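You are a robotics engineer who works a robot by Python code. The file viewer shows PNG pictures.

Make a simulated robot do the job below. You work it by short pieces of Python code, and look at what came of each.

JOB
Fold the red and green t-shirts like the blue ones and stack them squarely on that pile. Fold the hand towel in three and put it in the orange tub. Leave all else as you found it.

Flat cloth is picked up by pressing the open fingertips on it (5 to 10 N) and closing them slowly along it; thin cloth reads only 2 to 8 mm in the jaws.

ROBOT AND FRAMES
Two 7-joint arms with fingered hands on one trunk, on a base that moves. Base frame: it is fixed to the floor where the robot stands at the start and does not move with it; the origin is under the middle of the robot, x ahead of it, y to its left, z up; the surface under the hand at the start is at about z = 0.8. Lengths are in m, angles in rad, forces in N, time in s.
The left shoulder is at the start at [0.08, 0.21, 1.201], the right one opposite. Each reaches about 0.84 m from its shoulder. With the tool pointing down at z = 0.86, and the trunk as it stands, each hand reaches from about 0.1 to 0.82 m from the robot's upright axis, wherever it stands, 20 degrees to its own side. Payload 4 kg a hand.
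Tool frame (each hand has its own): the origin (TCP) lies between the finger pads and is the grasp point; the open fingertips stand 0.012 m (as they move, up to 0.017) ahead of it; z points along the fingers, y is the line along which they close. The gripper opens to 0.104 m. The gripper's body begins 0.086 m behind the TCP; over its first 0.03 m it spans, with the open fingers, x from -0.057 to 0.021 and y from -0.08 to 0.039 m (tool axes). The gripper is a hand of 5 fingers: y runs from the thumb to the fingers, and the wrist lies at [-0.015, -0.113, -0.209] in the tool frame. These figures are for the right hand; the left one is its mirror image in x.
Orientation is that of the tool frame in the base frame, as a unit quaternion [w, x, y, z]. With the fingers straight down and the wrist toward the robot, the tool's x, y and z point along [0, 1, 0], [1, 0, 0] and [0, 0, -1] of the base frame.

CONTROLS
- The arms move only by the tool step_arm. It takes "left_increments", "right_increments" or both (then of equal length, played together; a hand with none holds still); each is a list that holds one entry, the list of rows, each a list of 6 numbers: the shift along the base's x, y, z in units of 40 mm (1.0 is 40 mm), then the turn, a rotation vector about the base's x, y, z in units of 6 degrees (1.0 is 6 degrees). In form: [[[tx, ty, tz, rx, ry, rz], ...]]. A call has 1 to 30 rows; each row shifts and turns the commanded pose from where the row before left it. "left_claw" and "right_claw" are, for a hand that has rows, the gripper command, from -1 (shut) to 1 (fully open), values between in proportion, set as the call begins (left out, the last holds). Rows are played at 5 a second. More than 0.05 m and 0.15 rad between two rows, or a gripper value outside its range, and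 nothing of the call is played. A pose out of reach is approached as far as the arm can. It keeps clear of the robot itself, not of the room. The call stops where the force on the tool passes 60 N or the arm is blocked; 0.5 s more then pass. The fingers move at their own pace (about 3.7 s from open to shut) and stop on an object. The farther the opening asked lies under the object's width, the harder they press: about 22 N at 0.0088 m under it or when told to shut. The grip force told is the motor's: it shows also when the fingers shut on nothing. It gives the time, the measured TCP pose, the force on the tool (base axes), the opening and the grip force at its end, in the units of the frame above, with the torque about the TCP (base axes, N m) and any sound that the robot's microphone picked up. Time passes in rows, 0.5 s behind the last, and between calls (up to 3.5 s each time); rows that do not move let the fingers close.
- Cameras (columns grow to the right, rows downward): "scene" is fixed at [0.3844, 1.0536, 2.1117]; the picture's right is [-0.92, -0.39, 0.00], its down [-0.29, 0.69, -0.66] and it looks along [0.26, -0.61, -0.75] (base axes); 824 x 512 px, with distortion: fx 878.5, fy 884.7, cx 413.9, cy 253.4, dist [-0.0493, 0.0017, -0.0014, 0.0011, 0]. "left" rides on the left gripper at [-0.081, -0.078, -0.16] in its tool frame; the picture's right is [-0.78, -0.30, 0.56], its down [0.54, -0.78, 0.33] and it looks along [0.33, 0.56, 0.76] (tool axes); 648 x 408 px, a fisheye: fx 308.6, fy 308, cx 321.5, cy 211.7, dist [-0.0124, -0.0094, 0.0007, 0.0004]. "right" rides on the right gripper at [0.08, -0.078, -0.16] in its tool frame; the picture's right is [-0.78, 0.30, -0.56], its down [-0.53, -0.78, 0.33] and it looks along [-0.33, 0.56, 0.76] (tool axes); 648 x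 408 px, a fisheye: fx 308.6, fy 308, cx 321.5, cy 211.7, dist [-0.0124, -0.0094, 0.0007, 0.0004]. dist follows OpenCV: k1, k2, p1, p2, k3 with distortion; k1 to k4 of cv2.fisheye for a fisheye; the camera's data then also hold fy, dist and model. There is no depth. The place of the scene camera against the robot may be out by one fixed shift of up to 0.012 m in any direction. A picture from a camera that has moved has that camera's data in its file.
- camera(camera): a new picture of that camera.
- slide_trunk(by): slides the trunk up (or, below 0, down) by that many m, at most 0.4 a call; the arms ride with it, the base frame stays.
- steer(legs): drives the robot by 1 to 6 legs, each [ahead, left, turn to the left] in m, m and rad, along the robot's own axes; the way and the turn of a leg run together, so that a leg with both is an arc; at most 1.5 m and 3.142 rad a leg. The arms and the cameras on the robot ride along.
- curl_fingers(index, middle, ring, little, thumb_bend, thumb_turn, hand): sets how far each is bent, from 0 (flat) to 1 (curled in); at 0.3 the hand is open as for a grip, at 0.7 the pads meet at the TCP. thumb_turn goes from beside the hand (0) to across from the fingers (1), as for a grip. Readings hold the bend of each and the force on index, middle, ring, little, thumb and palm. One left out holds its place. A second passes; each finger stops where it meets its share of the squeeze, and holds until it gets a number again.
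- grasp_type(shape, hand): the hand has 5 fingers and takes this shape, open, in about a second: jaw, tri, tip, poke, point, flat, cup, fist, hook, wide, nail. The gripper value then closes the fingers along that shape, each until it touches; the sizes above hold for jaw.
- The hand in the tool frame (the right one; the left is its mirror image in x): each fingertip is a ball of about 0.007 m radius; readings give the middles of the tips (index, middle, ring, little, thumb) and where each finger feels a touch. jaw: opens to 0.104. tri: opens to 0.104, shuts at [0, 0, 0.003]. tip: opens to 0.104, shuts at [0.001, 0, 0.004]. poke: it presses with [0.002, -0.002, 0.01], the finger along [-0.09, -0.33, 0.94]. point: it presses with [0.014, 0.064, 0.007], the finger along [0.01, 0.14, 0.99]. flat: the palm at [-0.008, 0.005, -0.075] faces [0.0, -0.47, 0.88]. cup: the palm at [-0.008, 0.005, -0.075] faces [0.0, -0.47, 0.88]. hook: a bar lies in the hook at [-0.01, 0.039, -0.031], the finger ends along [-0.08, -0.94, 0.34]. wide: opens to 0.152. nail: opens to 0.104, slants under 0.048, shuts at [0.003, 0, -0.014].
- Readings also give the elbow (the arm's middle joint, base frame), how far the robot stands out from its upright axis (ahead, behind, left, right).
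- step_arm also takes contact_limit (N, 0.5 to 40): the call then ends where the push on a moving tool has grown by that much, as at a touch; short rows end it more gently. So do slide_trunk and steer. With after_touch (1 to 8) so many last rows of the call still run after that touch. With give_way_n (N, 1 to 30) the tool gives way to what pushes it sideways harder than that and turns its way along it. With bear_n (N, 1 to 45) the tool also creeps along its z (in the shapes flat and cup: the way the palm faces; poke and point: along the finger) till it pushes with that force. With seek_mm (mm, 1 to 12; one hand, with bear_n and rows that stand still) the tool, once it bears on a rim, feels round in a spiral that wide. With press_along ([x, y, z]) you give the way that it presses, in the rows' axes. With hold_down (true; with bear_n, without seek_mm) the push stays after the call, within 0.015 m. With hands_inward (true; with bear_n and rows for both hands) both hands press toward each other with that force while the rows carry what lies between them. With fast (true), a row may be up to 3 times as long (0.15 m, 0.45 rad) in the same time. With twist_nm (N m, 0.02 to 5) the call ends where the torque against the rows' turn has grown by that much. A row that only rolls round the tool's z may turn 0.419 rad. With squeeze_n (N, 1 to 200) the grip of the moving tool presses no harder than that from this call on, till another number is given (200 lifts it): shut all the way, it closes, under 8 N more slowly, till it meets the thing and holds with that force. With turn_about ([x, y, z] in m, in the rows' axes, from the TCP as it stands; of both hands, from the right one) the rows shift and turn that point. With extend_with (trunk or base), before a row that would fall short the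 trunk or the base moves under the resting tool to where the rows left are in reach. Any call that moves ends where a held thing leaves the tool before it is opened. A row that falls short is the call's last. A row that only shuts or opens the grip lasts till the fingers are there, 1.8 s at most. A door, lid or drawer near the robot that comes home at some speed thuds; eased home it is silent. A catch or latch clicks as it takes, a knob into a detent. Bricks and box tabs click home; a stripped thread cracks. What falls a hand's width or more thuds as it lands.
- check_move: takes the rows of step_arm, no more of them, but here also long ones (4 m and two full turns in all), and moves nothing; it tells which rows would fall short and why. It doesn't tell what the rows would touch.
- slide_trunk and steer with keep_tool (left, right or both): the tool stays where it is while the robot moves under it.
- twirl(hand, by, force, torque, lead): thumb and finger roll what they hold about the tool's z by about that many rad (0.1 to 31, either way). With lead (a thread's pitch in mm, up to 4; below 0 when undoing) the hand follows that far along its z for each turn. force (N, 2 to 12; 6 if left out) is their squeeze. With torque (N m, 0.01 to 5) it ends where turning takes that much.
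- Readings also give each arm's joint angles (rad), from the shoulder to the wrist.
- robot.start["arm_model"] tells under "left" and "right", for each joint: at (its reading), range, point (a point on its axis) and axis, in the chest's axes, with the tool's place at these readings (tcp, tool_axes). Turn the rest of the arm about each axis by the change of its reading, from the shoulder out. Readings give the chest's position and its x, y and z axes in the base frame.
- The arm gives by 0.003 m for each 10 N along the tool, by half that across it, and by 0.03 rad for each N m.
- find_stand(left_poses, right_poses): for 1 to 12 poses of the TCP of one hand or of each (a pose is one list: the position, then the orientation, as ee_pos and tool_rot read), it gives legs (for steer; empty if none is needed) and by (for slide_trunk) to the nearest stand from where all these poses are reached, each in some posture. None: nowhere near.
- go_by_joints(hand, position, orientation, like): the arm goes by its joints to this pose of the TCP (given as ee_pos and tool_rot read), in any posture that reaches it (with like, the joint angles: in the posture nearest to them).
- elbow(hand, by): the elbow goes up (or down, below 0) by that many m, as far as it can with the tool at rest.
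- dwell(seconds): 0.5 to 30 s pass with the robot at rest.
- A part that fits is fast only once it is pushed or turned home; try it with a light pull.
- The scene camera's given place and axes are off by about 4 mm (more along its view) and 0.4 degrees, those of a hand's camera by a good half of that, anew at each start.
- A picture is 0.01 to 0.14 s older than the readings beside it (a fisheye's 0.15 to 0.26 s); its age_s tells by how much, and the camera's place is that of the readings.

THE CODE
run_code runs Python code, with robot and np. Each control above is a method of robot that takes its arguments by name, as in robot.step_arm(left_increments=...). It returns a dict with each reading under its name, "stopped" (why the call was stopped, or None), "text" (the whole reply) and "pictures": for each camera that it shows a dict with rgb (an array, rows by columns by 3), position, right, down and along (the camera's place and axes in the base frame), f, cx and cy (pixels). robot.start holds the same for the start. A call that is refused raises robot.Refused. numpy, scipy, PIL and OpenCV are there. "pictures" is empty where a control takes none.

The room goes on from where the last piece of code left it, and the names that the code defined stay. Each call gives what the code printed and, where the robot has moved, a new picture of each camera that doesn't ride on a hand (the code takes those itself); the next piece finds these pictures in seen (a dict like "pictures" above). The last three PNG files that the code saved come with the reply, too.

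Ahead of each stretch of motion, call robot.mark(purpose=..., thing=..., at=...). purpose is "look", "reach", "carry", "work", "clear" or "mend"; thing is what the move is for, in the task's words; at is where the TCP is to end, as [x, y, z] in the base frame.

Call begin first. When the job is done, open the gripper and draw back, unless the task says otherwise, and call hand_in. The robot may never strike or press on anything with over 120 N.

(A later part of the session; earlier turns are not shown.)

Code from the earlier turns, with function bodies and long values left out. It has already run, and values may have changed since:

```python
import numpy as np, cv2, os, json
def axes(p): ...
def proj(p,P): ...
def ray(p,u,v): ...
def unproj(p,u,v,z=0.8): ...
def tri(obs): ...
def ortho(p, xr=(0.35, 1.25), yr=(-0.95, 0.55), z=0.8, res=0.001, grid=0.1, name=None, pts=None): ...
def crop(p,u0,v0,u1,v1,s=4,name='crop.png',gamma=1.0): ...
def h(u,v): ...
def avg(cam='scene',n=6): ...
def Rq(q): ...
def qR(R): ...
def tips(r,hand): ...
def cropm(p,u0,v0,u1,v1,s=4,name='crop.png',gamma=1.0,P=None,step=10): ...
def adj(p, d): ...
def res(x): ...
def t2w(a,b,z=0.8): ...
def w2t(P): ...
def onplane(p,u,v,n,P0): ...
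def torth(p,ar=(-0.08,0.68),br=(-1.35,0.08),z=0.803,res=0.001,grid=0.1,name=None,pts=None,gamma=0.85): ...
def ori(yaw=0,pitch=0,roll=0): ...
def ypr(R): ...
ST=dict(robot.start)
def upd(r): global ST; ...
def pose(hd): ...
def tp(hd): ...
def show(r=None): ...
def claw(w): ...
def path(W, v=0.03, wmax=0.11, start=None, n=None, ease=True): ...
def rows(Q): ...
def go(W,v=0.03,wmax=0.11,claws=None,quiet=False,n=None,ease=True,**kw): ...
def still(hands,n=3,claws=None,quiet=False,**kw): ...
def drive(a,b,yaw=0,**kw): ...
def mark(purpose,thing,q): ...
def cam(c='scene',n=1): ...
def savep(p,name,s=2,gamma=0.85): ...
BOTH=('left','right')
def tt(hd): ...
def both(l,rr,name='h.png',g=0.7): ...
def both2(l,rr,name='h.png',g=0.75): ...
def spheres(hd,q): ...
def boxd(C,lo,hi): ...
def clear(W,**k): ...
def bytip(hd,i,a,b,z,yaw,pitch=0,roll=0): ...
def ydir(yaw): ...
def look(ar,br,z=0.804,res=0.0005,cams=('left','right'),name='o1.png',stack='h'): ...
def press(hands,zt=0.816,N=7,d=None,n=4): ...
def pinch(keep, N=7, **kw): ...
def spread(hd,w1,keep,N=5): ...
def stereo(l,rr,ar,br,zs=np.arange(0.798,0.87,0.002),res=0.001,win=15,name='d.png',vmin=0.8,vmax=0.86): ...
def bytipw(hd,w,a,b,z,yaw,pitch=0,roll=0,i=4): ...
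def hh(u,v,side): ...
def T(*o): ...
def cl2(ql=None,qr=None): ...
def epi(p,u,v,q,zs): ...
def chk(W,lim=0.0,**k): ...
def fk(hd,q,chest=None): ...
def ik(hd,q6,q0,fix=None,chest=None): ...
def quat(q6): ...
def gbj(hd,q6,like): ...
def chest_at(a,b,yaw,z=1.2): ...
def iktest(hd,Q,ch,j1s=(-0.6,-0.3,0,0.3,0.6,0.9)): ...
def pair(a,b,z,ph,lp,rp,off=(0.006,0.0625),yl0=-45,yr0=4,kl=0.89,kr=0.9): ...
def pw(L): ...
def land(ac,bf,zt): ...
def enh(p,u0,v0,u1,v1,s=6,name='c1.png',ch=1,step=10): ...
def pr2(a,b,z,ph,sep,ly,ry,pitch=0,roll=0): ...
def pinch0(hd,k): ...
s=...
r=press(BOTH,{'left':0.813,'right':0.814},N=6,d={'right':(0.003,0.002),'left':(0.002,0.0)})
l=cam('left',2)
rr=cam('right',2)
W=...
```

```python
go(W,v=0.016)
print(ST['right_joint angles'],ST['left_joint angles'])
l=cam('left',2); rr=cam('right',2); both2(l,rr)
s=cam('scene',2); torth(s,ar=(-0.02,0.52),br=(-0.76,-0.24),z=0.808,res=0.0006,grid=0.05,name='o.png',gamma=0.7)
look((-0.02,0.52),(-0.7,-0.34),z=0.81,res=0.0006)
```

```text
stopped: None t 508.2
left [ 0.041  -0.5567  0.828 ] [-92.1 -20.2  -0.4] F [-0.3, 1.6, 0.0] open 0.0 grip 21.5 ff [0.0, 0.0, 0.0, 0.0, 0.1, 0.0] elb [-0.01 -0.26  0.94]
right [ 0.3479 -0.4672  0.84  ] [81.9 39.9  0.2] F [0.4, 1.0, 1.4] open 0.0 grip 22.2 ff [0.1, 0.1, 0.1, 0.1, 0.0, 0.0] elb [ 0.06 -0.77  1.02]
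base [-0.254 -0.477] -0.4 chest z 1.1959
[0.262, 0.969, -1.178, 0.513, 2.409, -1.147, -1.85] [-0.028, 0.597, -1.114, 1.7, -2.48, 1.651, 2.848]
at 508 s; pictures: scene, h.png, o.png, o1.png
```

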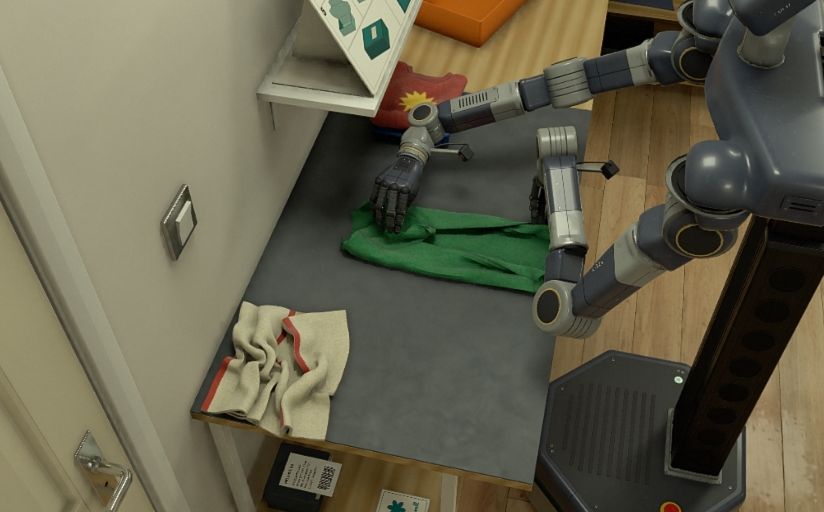

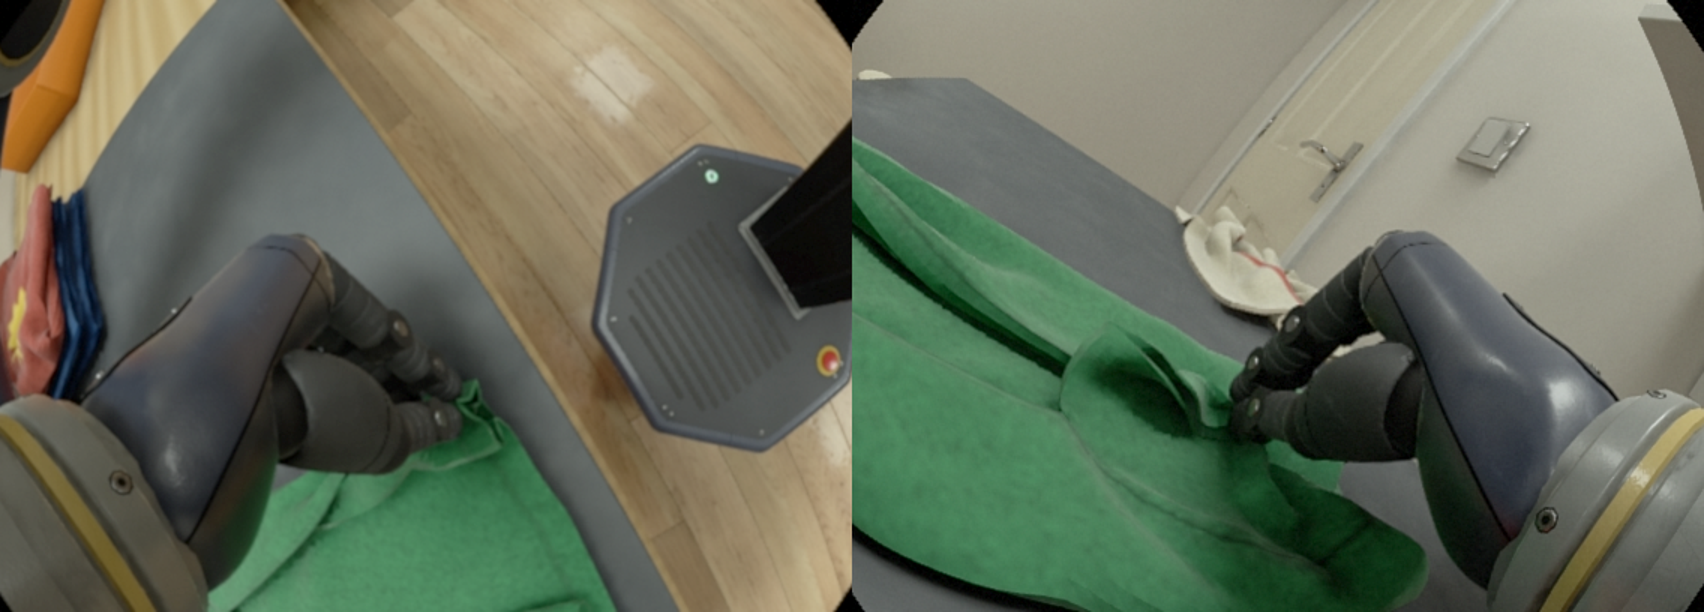

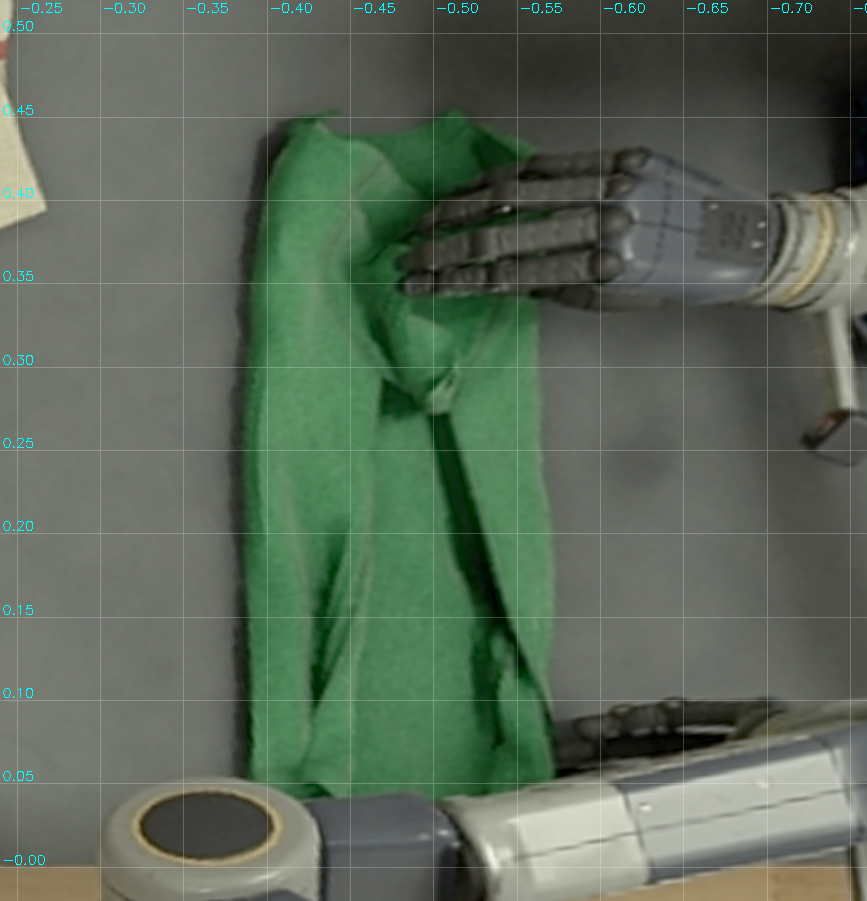

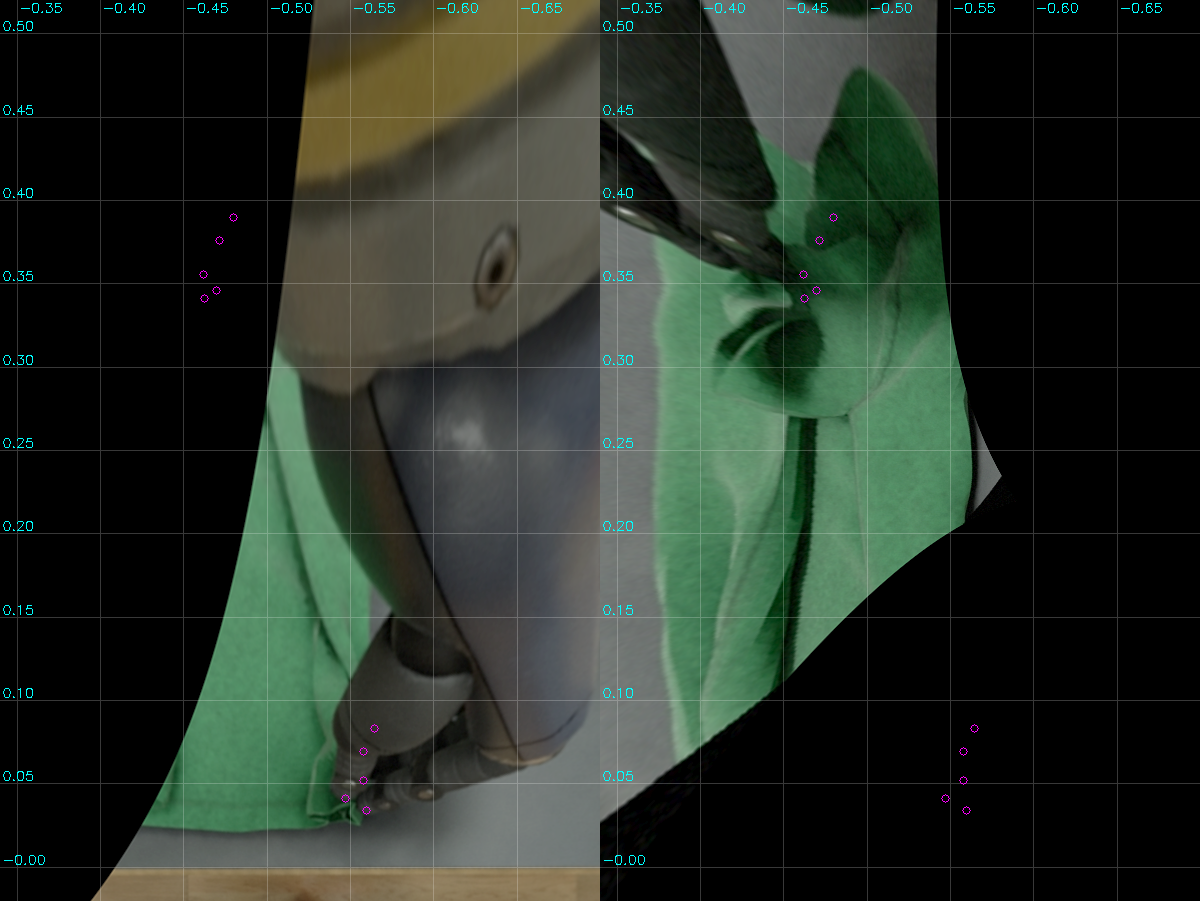

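```python
l=cam('left',4); s=cam('scene',4)
enh(l,170,220,440,408,5,'c1.png')
enh(s,440,195,570,300,9,'c2.png')
```

```text
at 508 s; pictures: c1.png, c2.png
```

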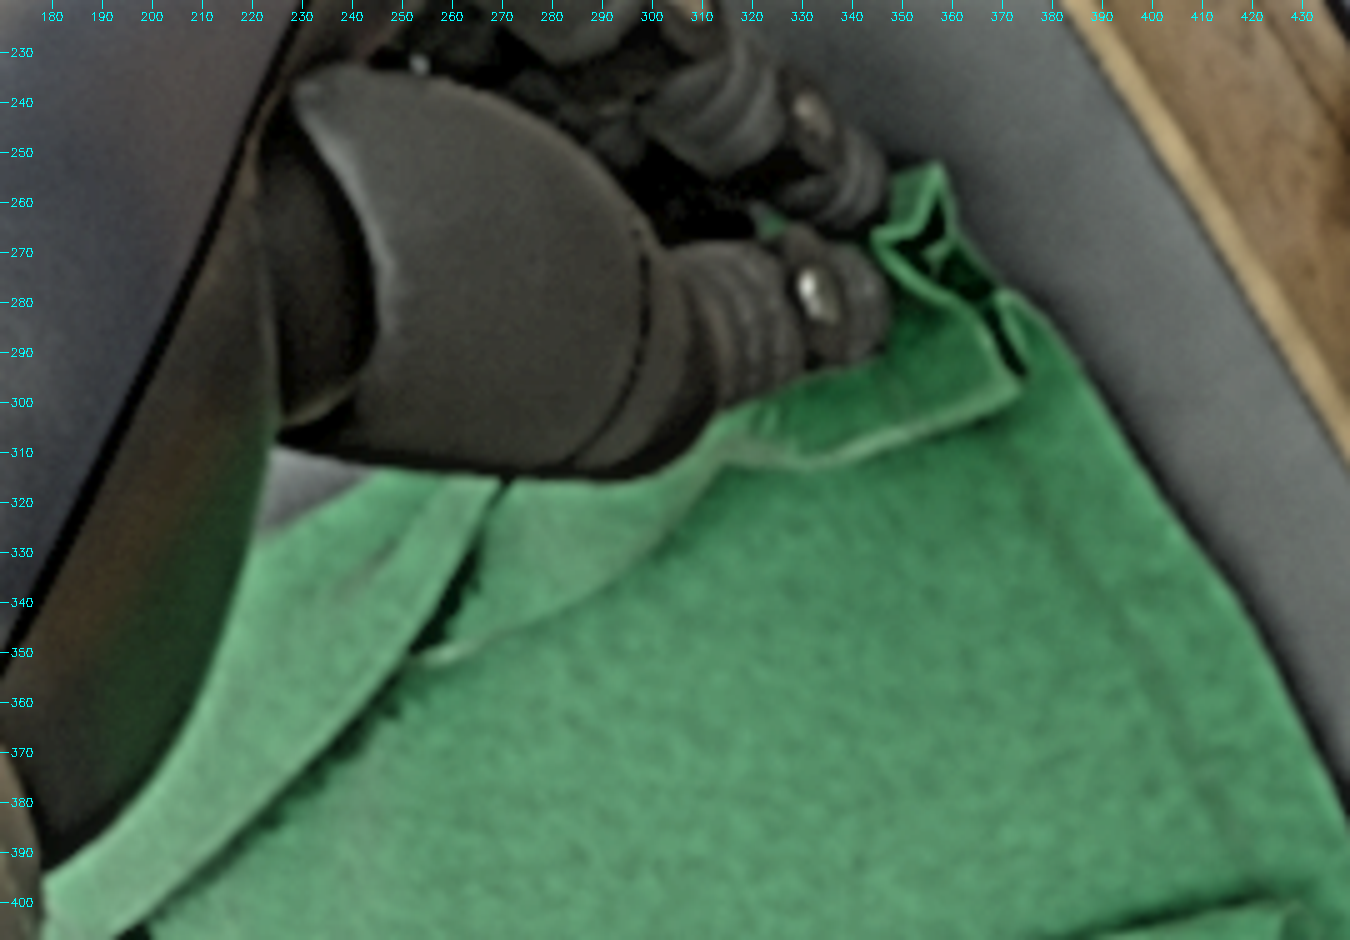

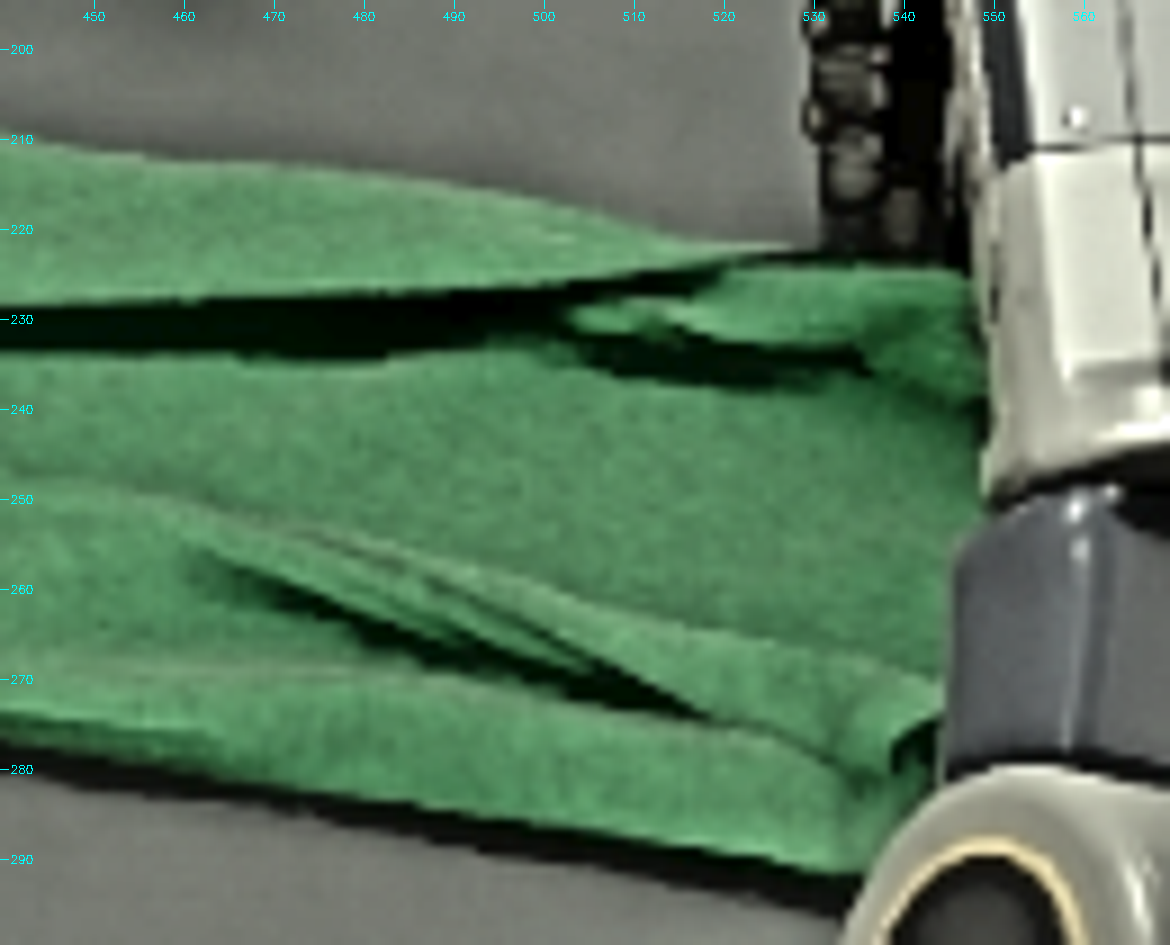

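```python
W1={'right':[bytipw('right',0.036,0.346,-0.464,0.83,82,40,0)],'left':[bytipw('left',0.036,0.041,-0.553,0.825,-92,-20,0,i=0)]}
W2={'right':[bytipw('right',0.036,0.348,-0.425,0.83,82,40,0)],'left':[bytipw('left',0.036,0.041,-0.513,0.821,-92,-20,0,i=0)]}
if chk({h:W1[h]+W2[h] for h in BOTH},v=0.012):
    go(W1,n=5,claws={'left':claw(0.036),'right':claw(0.036)},quiet=True)
    go(W2,n=5)
print(ST['right_joint angles'],ST['left_joint angles'])
l=cam('left',2); rr=cam('right',2); both2(l,rr)
s=cam('scene',2); torth(s,ar=(-0.02,0.52),br=(-0.76,-0.24),z=0.81,res=0.0006,grid=0.05,name='o.png',gamma=0.7)
look((-0.02,0.52),(-0.7,-0.34),z=0.812,res=0.0006)
```

```text
clear {'left': {'shelf': np.float64(0.258), 'wall': np.float64(0.476), 'table': np.float64(0.009)}, 'right': {'shelf': np.float64(0.101), 'wall': np.float64(0.191), 'table': np.float64(0.029)}, 'hands': np.float64(0.114)}
7 rows: every row is in reach
stopped: None t 511.8
left [ 0.0414 -0.4904  0.8333] [-91.9 -19.9  -0. ] F [-0.1, 0.7, -1.1] open 0.0372 grip 0.1 ff [0.1, 0.0, 0.0, 0.0, 0.0, 0.0] elb [-0.06 -0.22  0.92]
right [ 0.3511 -0.408   0.8483] [81.9 39.8  0.1] F [0.6, -1.1, 0.0] open 0.0353 grip 0.1 ff [0.0, 0.1, 0.0, 0.0, 0.1, 0.1] elb [ 0.07 -0.74  1.02]
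base [-0.254 -0.477] -0.4 chest z 1.1959
[0.127, 0.981, -1.124, 0.494, 2.398, -1.054, -1.819] [0.274, 0.452, -1.189, 1.887, -2.531, 1.752, 2.681]
at 515 s; pictures: scene, h.png, o.png, o1.png
```

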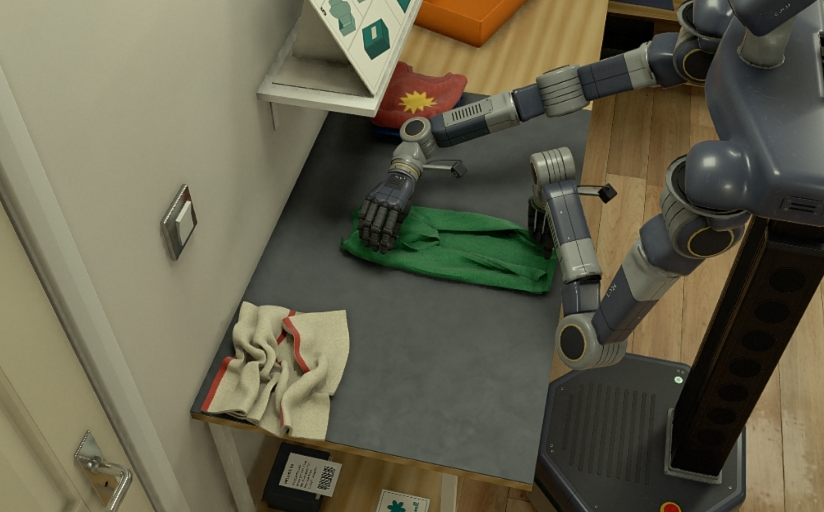

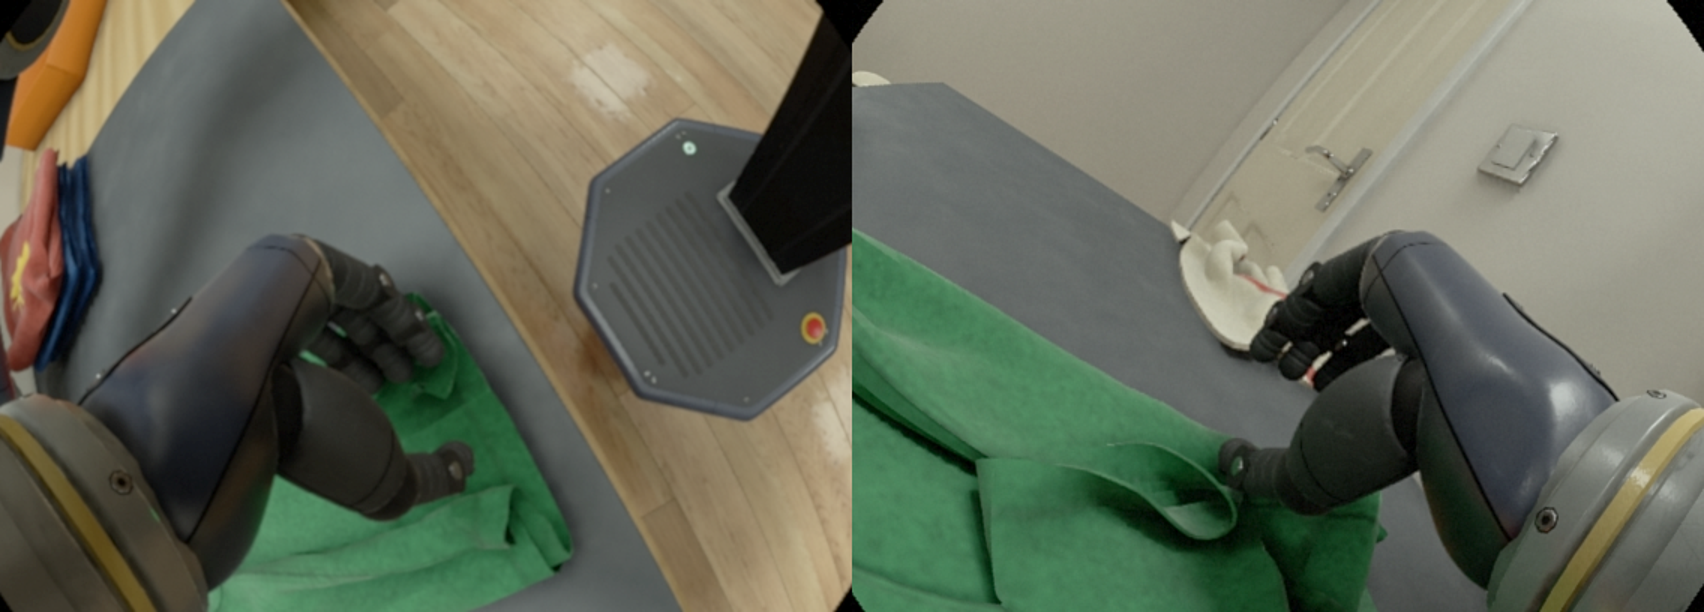

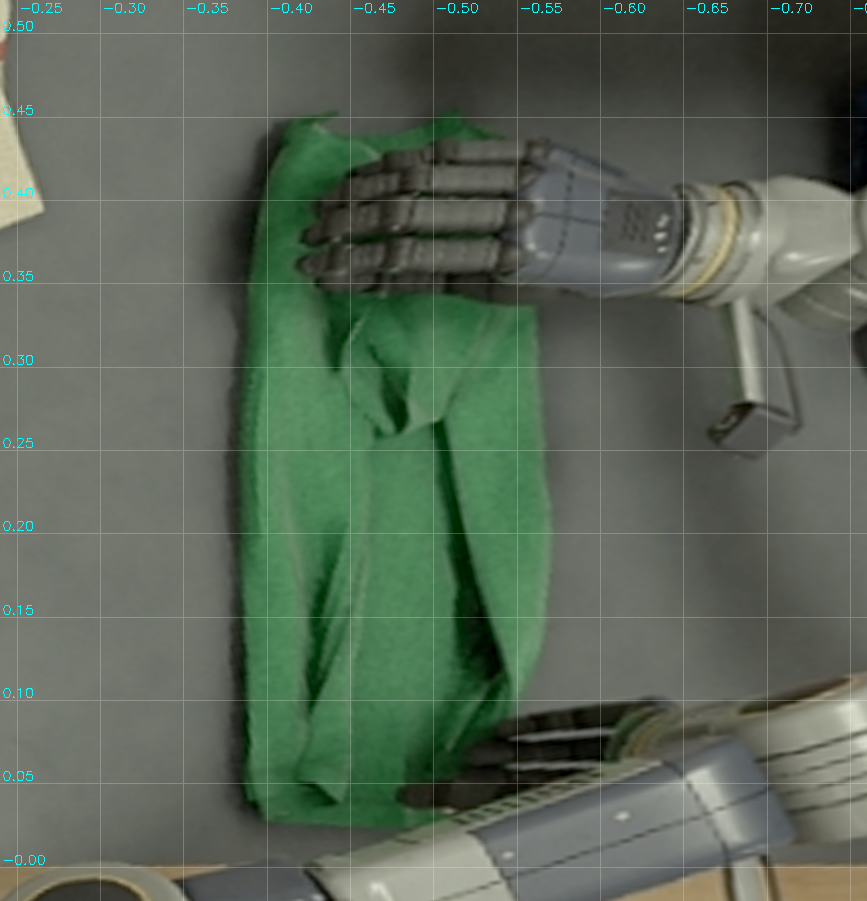

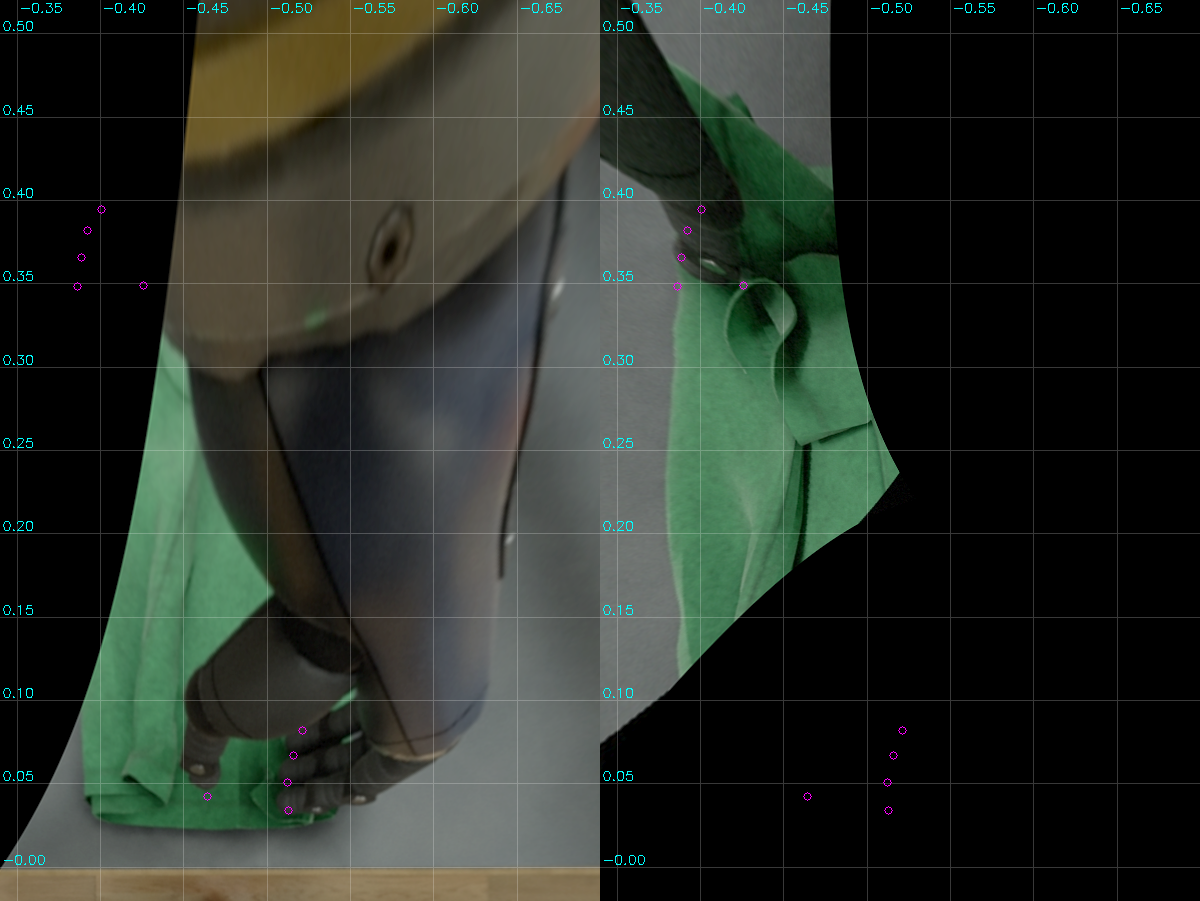

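```python
ch=chest_at(-0.254,-0.477,-0.4)
iktest('left',[(0.425,-0.412,0.82,-19,0,-10),(0.36,-0.39,0.93,-25,15,-10),(0.25,-0.38,0.95,-30,25,-8)],ch)
iktest('right',[(0.42,-0.535,0.82,19,0,10)],ch)
```

```text
left (0.425, -0.412, 0.82, -19, 0, -10) [-0.3, 0, 0.3] [ 0.3   1.09 -1.3   0.8   1.12 -0.76  0.17] [ 0.08 -0.17  1.06]
left (0.36, -0.39, 0.93, -25, 15, -10) [-0.6, -0.3, 0, 0.3, 0.6] [ 0.6   0.79 -0.97  1.48  0.81 -1.    0.05] [-0.01 -0.14  0.98]
left (0.25, -0.38, 0.95, -30, 25, -8) [-0.6, -0.3, 0, 0.3, 0.6, 0.9] [-0.6   0.27  0.78  1.96  0.58 -1.38 -0.61] [-0.12 -0.32  0.91]
right (0.42, -0.535, 0.82, 19, 0, 10) [-0.3, 0] [-0.    0.85 -0.35  0.81  0.49 -1.   -0.1 ] [ 0.04 -0.7   0.99]
at 515 s; pictures: none, as the robot has not moved
```

```python
def jsim(hd,qa,qb,other=None,ch=None,n=11):
    for u in np.linspace(0,1,n):
        q=qa+(qb-qa)*u; P,R_,pts=fk(hd,q,ch); q6=(*w2t(P),*ypr(R_)); C,rad=spheres(hd,q6)
        c=cl2(q6,other) if hd=='left' else cl2(other,q6)
        print(round(u,2),np.round(q6[:3],3),np.round(q6[3:]),'zmin',round((C[:,2]-rad).min(),3),c,'elb',w2t(pts[3]).round(2))
S=(0.075,-0.47,0.92,-85,0,0)
qa,e=ik('left',S,np.array(ST['left_joint angles']),chest=ch); print(qa.round(2),e)
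for E,j1 in (((0.33,-0.39,0.93,-25,20,-10),0.55),((0.30,-0.39,0.94,-35,35,-10),0.45)):
    qb,e=ik('left',E,np.array([0.6,0.79,-0.97,1.48,0.81,-1,0.05]),fix=(0,j1),chest=ch); print(E,qb.round(2),e)
    jsim('left',qa,qb,(0.35,-0.60,0.90,30,25,8),ch)
```

```text
[ 0.49  0.43 -0.96  2.06 -2.25  1.74  2.59] 2.1369175532375515e-06
(0.33, -0.39, 0.93, -25, 20, -10) [ 0.55  0.53 -0.74  1.64  0.68 -1.05 -0.12] 2.66450448913789e-06
0.0 [ 0.075 -0.47   0.92 ] [-85.  -0.   0.] zmin 0.905 [0.253 0.455 0.079 0.195 0.104 5.    4.   ] elb [-0.07 -0.2   0.92]
0.1 [ 0.083 -0.532  0.971] [-99.  21.   9.] zmin 0.962 [0.243 0.442 0.079 0.195 0.065 7.    4.   ] elb [-0.07 -0.2   0.92]
0.2 [ 0.1   -0.57   1.046] [-111.   41.   25.] zmin 1.034 [0.231 0.43  0.079 0.195 0.052 9.    4.   ] elb [-0.07 -0.2   0.93]
0.3 [ 0.135 -0.574  1.126] [-123.   57.   47.] zmin 1.051 [0.209 0.417 0.079 0.195 0.087 9.    4.   ] elb [-0.07 -0.2   0.93]
0.4 [ 0.191 -0.545  1.191] [-135.   69.   74.] zmin 1.046 [0.156 0.376 0.079 0.195 0.141 6.    4.   ] elb [-0.07 -0.19  0.93]
0.5 [ 0.261 -0.493  1.219] [-142.   80.   96.] zmin 1.042 [0.09  0.31  0.079 0.195 0.181 6.    4.   ] elb [-0.07 -0.19  0.93]
0.6 [ 0.329 -0.435  1.202] [-16.  86. -15.] zmin 1.037 [0.055 0.244 0.079 0.195 0.181 4.    4.   ] elb [-0.06 -0.19  0.93]
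0.7 [ 0.379 -0.389  1.145] [  3.  71. -24.] zmin 1.032 [0.084 0.195 0.079 0.195 0.182 4.    4.   ] elb [-0.06 -0.19  0.93]
0.8 [ 0.398 -0.368  1.065] [ -2.  53. -15.] zmin 1.027 [0.107 0.175 0.079 0.195 0.183 4.    4.   ] elb [-0.06 -0.19  0.93]
0.9 [ 0.379 -0.371  0.987] [-11.  35. -10.] zmin 0.973 [0.107 0.181 0.079 0.195 0.183 4.    4.   ] elb [-0.06 -0.19  0.93]
1.0 [ 0.33 -0.39  0.93] [-25.  20. -10.] zmin 0.915 [0.118 0.21  0.079 0.195 0.175 5.    5.   ] elb [-0.06 -0.18  0.93]
(0.3, -0.39, 0.94, -35, 35, -10) [ 0.45  0.29 -0.39  1.7   1.01 -1.04 -0.71] 8.271515123184652e-06
0.0 [ 0.075 -0.47   0.92 ] [-85.  -0.   0.] zmin 0.905 [0.253 0.455 0.079 0.195 0.104 5.    4.   ] elb [-0.07 -0.2   0.92]
0.1 [ 0.08  -0.535  0.979] [-101.   24.   11.] zmin 0.97 [0.246 0.443 0.079 0.195 0.069 7.    4.   ] elb [-0.08 -0.2   0.92]
0.2 [ 0.099 -0.568  1.065] [-117.   44.   33.] zmin 1.046 [0.234 0.432 0.079 0.195 0.064 9.    4.   ] elb [-0.08 -0.21  0.92]
0.3 [ 0.14  -0.557  1.155] [-135.   59.   65.] zmin 1.046 [0.207 0.421 0.079 0.195 0.119 9.    4.   ] elb [-0.09 -0.21  0.92]
0.4 [ 0.202 -0.506  1.218] [-153.   69.  101.] zmin 1.039 [0.149 0.369 0.079 0.195 0.175 6.    4.   ] elb [-0.09 -0.21  0.92]
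0.5 [ 0.275 -0.432  1.232] [-169.   79.  135.] zmin 1.031 [0.099 0.301 0.079 0.195 0.195 4.    4.   ] elb [-0.09 -0.22  0.91]
0.6 [ 0.338 -0.364  1.193] [ 38.  87. -58.] zmin 1.021 [0.117 0.24  0.079 0.195 0.199 4.    4.   ] elb [-0.1  -0.22  0.91]
0.7 [ 0.375 -0.324  1.117] [  9.  70. -21.] zmin 1.011 [0.149 0.202 0.079 0.195 0.205 4.    4.   ] elb [-0.1  -0.22  0.91]
0.8 [ 0.379 -0.322  1.033] [ -2.  53. -11.] zmin 1.0 [0.152 0.195 0.079 0.195 0.208 4.    4.   ] elb [-0.1  -0.23  0.91]
0.9 [ 0.35  -0.35   0.968] [-16.  39.  -9.] zmin 0.955 [0.135 0.212 0.079 0.195 0.214 4.    4.   ] elb [-0.11 -0.23  0.91]
1.0 [ 0.3  -0.39  0.94] [-35.  35. -10.] zmin 0.926 [0.123 0.252 0.079 0.195 0.187 5.    5.   ] elb [-0.11 -0.23  0.91]
at 515 s; pictures: none, as the robot has not moved
```

```python
W={'left':[(0.043,-0.485,0.868,-91,-16,0),(0.06,-0.465,0.905,-88,-6,0),(0.085,-0.44,0.93,-85,4,0)],
   'right':[(0.351,-0.412,0.885,80,39,0),(0.345,-0.50,0.915,60,33,3),(0.345,-0.585,0.905,32,22,8)]}
if chk(W,v=0.028):
    mark('clear','green t-shirt',W['right'][-1])
    go(W,v=0.028,claws={'left':claw(0.035),'right':claw(0.035)})
print(ST['right_joint angles'],ST['left_joint angles'])
l=cam('left',2); rr=cam('right',2); both2(l,rr)
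s=cam('scene',2); torth(s,ar=(-0.02,0.52),br=(-0.76,-0.24),z=0.81,res=0.0006,grid=0.05,name='o.png',gamma=0.7)
look((-0.02,0.52),(-0.7,-0.34),z=0.812,res=0.0006)
```

```text
clear {'left': {'shelf': np.float64(0.246), 'wall': np.float64(0.446), 'table': np.float64(0.014)}, 'right': {'shelf': np.float64(0.056), 'wall': np.float64(0.19), 'table': np.float64(0.037)}, 'hands': np.float64(0.102)}
11 rows: every row is in reach
stopped: None t 518.2
left [ 0.0851 -0.441   0.9295] [-85.    3.6   0.3] F [-0.6, -1.3, -0.8] open 0.0363 grip 0.1 ff [0.0, 0.0, 0.0, 0.1, 0.0, 0.1] elb [-0.09 -0.19  0.92]
right [ 0.3448 -0.5849  0.9054] [31.9 22.3  8. ] F [0.9, 0.4, 1.3] open 0.035 grip 0.1 ff [0.0, 0.1, 0.0, 0.0, 0.0, 0.0] elb [ 0.04 -0.9   1.23]
base [-0.254 -0.477] -0.4 chest z 1.1951
[0.712, 1.634, -2.182, 1.503, 2.128, 0.084, -0.264] [0.583, 0.419, -0.876, 2.084, -2.147, 1.791, 2.489]
at 518 s; pictures: scene, h.png, o.png, o1.png
```

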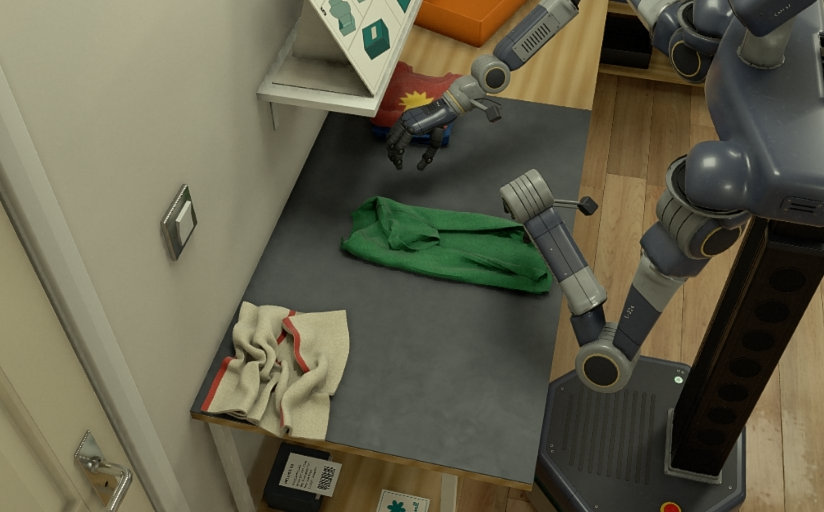

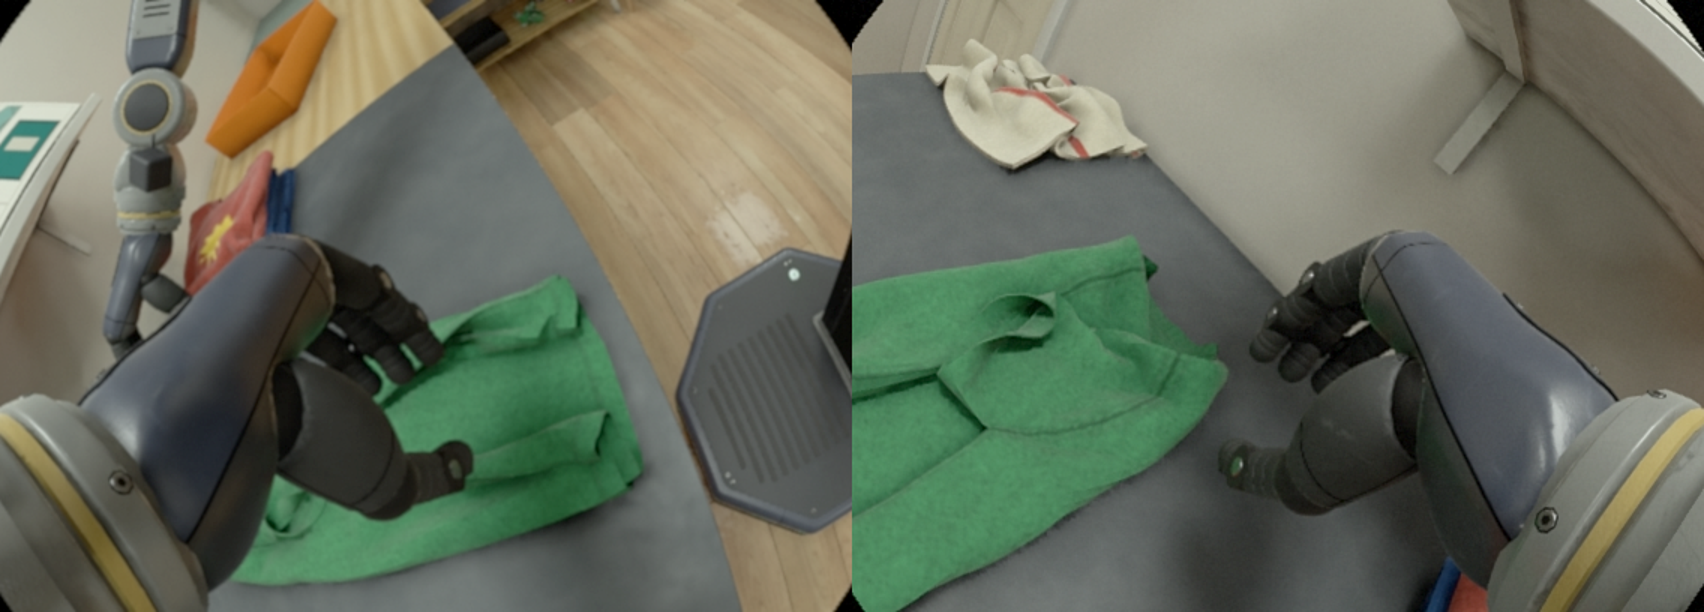

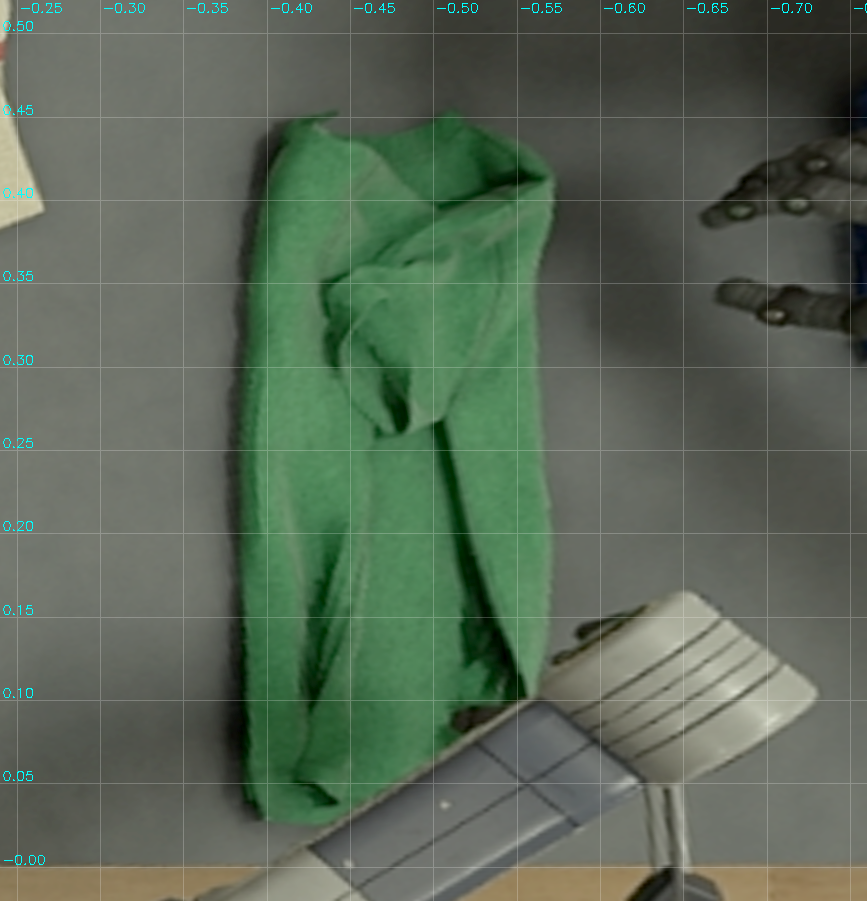

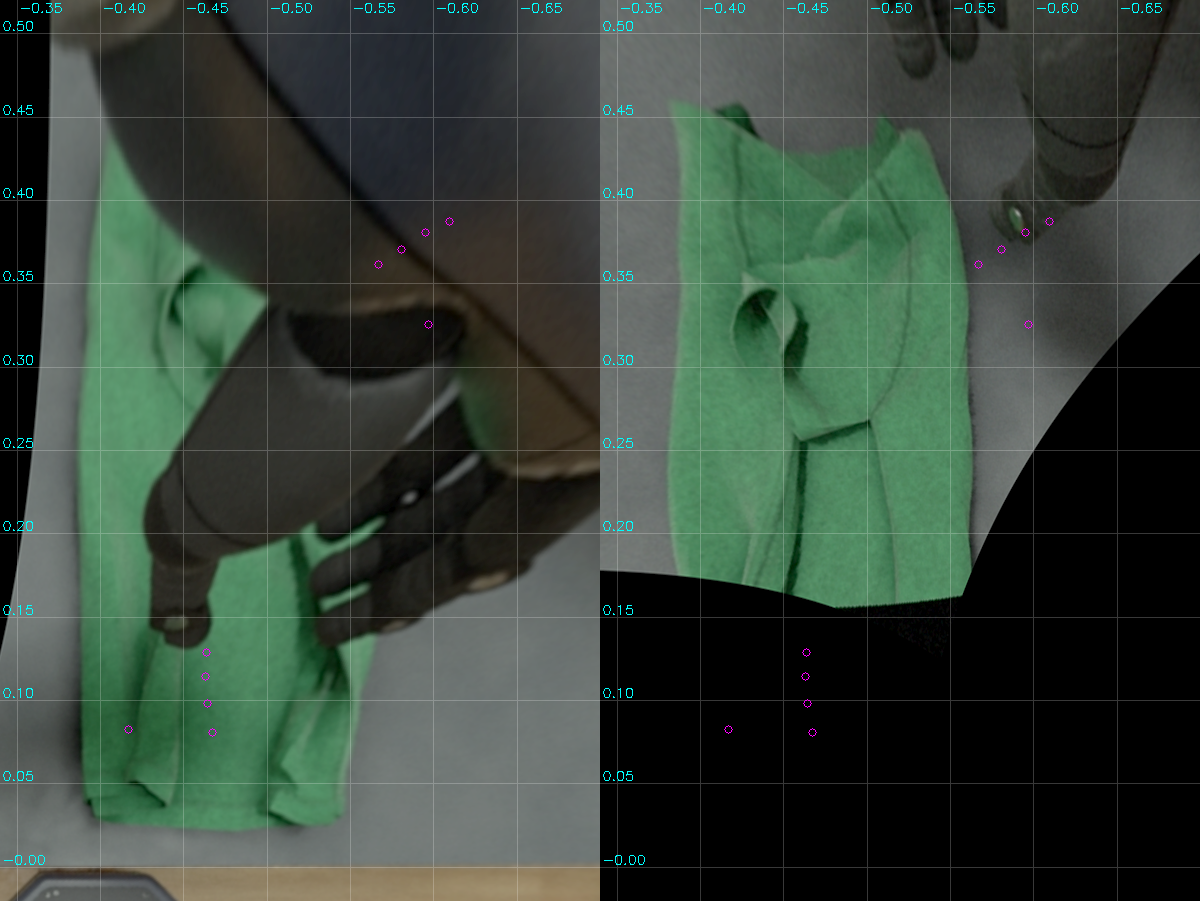

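```python
qa=np.array(ST['left_joint angles']); ro=tuple(tp('right'))
for E,j1 in (((0.28,-0.37,0.95,-28,28,-10),0.6),((0.28,-0.37,0.95,-28,28,-10),0.75)):
    qb,e=ik('left',E,np.array([0.6,0.79,-0.97,1.48,0.81,-1,0.05]),fix=(0,j1),chest=ch); print(E,qb.round(2),e)
    jsim('left',qa,qb,ro,ch)
q=np.array(ST['right_joint angles'])
for P in path({'right':[(0.40,-0.55,0.875,22,8,10),(0.415,-0.533,0.82,19,0,10)]},n=6)['right']:
    q,e=ik('right',tuple(P),q,chest=ch); print(q.round(2),round(e,4),w2t(fk('right',q,ch)[2][3]).round(2))
```

```text
(0.28, -0.37, 0.95, -28, 28, -10) [ 0.6   0.29 -0.56  1.86  0.79 -1.12 -0.41] 5.426611881247774e-06
0.0 [ 0.085 -0.441  0.936] [-85.   4.   1.] zmin 0.922 [0.244 0.448 0.073 0.197 0.111 5.    4.   ] elb [-0.08 -0.2   0.92]
0.1 [ 0.098 -0.503  0.998] [-100.   26.   15.] zmin 0.991 [0.237 0.442 0.073 0.197 0.079 7.    4.   ] elb [-0.09 -0.2   0.92]
0.2 [ 0.116 -0.533  1.085] [-116.   45.   38.] zmin 1.057 [0.229 0.436 0.073 0.197 0.072 9.    4.   ] elb [-0.09 -0.2   0.92]
0.3 [ 0.148 -0.521  1.173] [-134.   58.   69.] zmin 1.058 [0.2   0.42  0.073 0.197 0.134 9.    4.   ] elb [-0.09 -0.2   0.92]
0.4 [ 0.198 -0.471  1.237] [-153.   68.  104.] zmin 1.053 [0.157 0.375 0.073 0.197 0.194 6.    4.   ] elb [-0.1  -0.21  0.92]
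0.5 [ 0.257 -0.402  1.255] [-172.   77.  141.] zmin 1.047 [0.132 0.319 0.073 0.197 0.211 4.    4.   ] elb [-0.1  -0.21  0.91]
0.6 [ 0.313 -0.339  1.224] [  92.   86. -110.] zmin 1.041 [0.15  0.266 0.073 0.197 0.213 4.    4.   ] elb [-0.1  -0.21  0.91]
0.7 [ 0.351 -0.301  1.154] [ 21.  72. -31.] zmin 1.034 [0.175 0.228 0.073 0.197 0.215 4.    4.   ] elb [-0.11 -0.21  0.91]
0.8 [ 0.359 -0.3    1.07 ] [  6.  55. -16.] zmin 1.027 [0.175 0.216 0.073 0.197 0.212 4.    4.   ] elb [-0.11 -0.22  0.91]
0.9 [ 0.333 -0.328  0.996] [ -9.  39. -10.] zmin 0.982 [0.152 0.231 0.073 0.197 0.209 4.    4.   ] elb [-0.11 -0.22  0.91]
1.0 [ 0.28 -0.37  0.95] [-28.  28. -10.] zmin 0.936 [0.138 0.267 0.073 0.197 0.192 5.    5.   ] elb [-0.12 -0.22  0.91]
(0.28, -0.37, 0.95, -28, 28, -10) [ 0.75  0.32 -0.74  1.86  0.81 -1.08 -0.37] 5.468279195257577e-06
0.0 [ 0.085 -0.441  0.936] [-85.   4.   1.] zmin 0.922 [0.244 0.448 0.073 0.197 0.111 5.    4.   ] elb [-0.08 -0.2   0.92]
0.1 [ 0.096 -0.502  0.996] [-100.   26.   14.] zmin 0.988 [0.238 0.442 0.073 0.197 0.079 7.    4.   ] elb [-0.09 -0.2   0.92]
0.2 [ 0.112 -0.533  1.079] [-115.   44.   36.] zmin 1.056 [0.233 0.436 0.073 0.197 0.071 9.    4.   ] elb [-0.09 -0.2   0.92]
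0.3 [ 0.143 -0.523  1.165] [-133.   58.   66.] zmin 1.057 [0.205 0.425 0.073 0.197 0.128 9.    4.   ] elb [-0.1  -0.2   0.92]
0.4 [ 0.191 -0.477  1.229] [-151.   68.  100.] zmin 1.051 [0.161 0.38  0.073 0.197 0.188 6.    4.   ] elb [-0.1  -0.2   0.92]
0.5 [ 0.251 -0.412  1.25 ] [-169.   77.  134.] zmin 1.045 [0.13  0.324 0.073 0.197 0.212 4.    4.   ] elb [-0.1  -0.2   0.92]
0.6 [ 0.308 -0.35   1.222] [  97.   87. -117.] zmin 1.039 [0.141 0.27  0.073 0.197 0.212 4.    4.   ] elb [-0.11 -0.2   0.91]
0.7 [ 0.347 -0.312  1.156] [ 18.  73. -30.] zmin 1.032 [0.165 0.231 0.073 0.197 0.213 4.    4.   ] elb [-0.11 -0.2   0.91]
0.8 [ 0.357 -0.307  1.073] [  4.  56. -16.] zmin 1.026 [0.168 0.218 0.073 0.197 0.21  4.    4.   ] elb [-0.11 -0.2   0.91]
0.9 [ 0.333 -0.331  0.998] [-10.  39. -10.] zmin 0.985 [0.148 0.232 0.073 0.197 0.209 4.    4.   ] elb [-0.12 -0.2   0.91]
1.0 [ 0.28 -0.37  0.95] [-28.  28. -10.] zmin 0.936 [0.138 0.267 0.073 0.197 0.192 5.    5.   ] elb [-0.12 -0.2   0.91]
[ 0.71  1.61 -2.18  1.49  2.12  0.08 -0.27] 0.0 [ 0.04 -0.9   1.22]
[ 0.56  1.7  -2.29  1.42  2.26  0.09 -0.19] 0.0 [ 0.07 -0.86  1.25]
[ 0.42  1.74 -2.38  1.31  2.37  0.04 -0.11] 0.0 [ 0.09 -0.82  1.27]
[ 0.31  1.73 -2.45  1.19  2.43 -0.04 -0.03] 0.0 [ 0.1  -0.79  1.26]
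[ 0.22  1.7  -2.49  1.07  2.46 -0.13  0.02] 0.0 [ 0.11 -0.77  1.25]
[ 0.16  1.63 -2.5   0.95  2.47 -0.21  0.04] 0.0 [ 0.12 -0.75  1.24]
[ 0.12  1.56 -2.49  0.84  2.48 -0.27  0.03] 0.0 [ 0.12 -0.74  1.21]
at 518 s; pictures: none, as the robot has not moved
```

```python
E=(0.28,-0.37,0.95,-28,28,-10)
mark('reach','green t-shirt',(0.425,-0.415,0.82))
r=gbj('left',E,qb)
l=cam('left',2); rr=cam('right',2); both2(l,rr)
```

```text
stopped: None t 524.3
left [ 0.2798 -0.3699  0.95  ] [-28.   28.  -10.1] F [0.4, -1.5, -0.9] open 0.0363 grip 0.0 ff [0.1, 0.0, 0.1, 0.1, 0.0, 0.0] elb [-0.12 -0.2   0.91]
right [ 0.3448 -0.5847  0.9054] [31.9 22.3  8. ] F [0.7, -0.5, 0.7] open 0.035 grip 0.1 ff [0.0, 0.0, 0.0, 0.1, 0.0, 0.0] elb [ 0.04 -0.9   1.23]
base [-0.254 -0.477] -0.4 chest z 1.1956
[0.745, 0.339, -0.742, 1.869, 0.813, -1.087, -0.344]
at 524 s; pictures: scene, h.png
```

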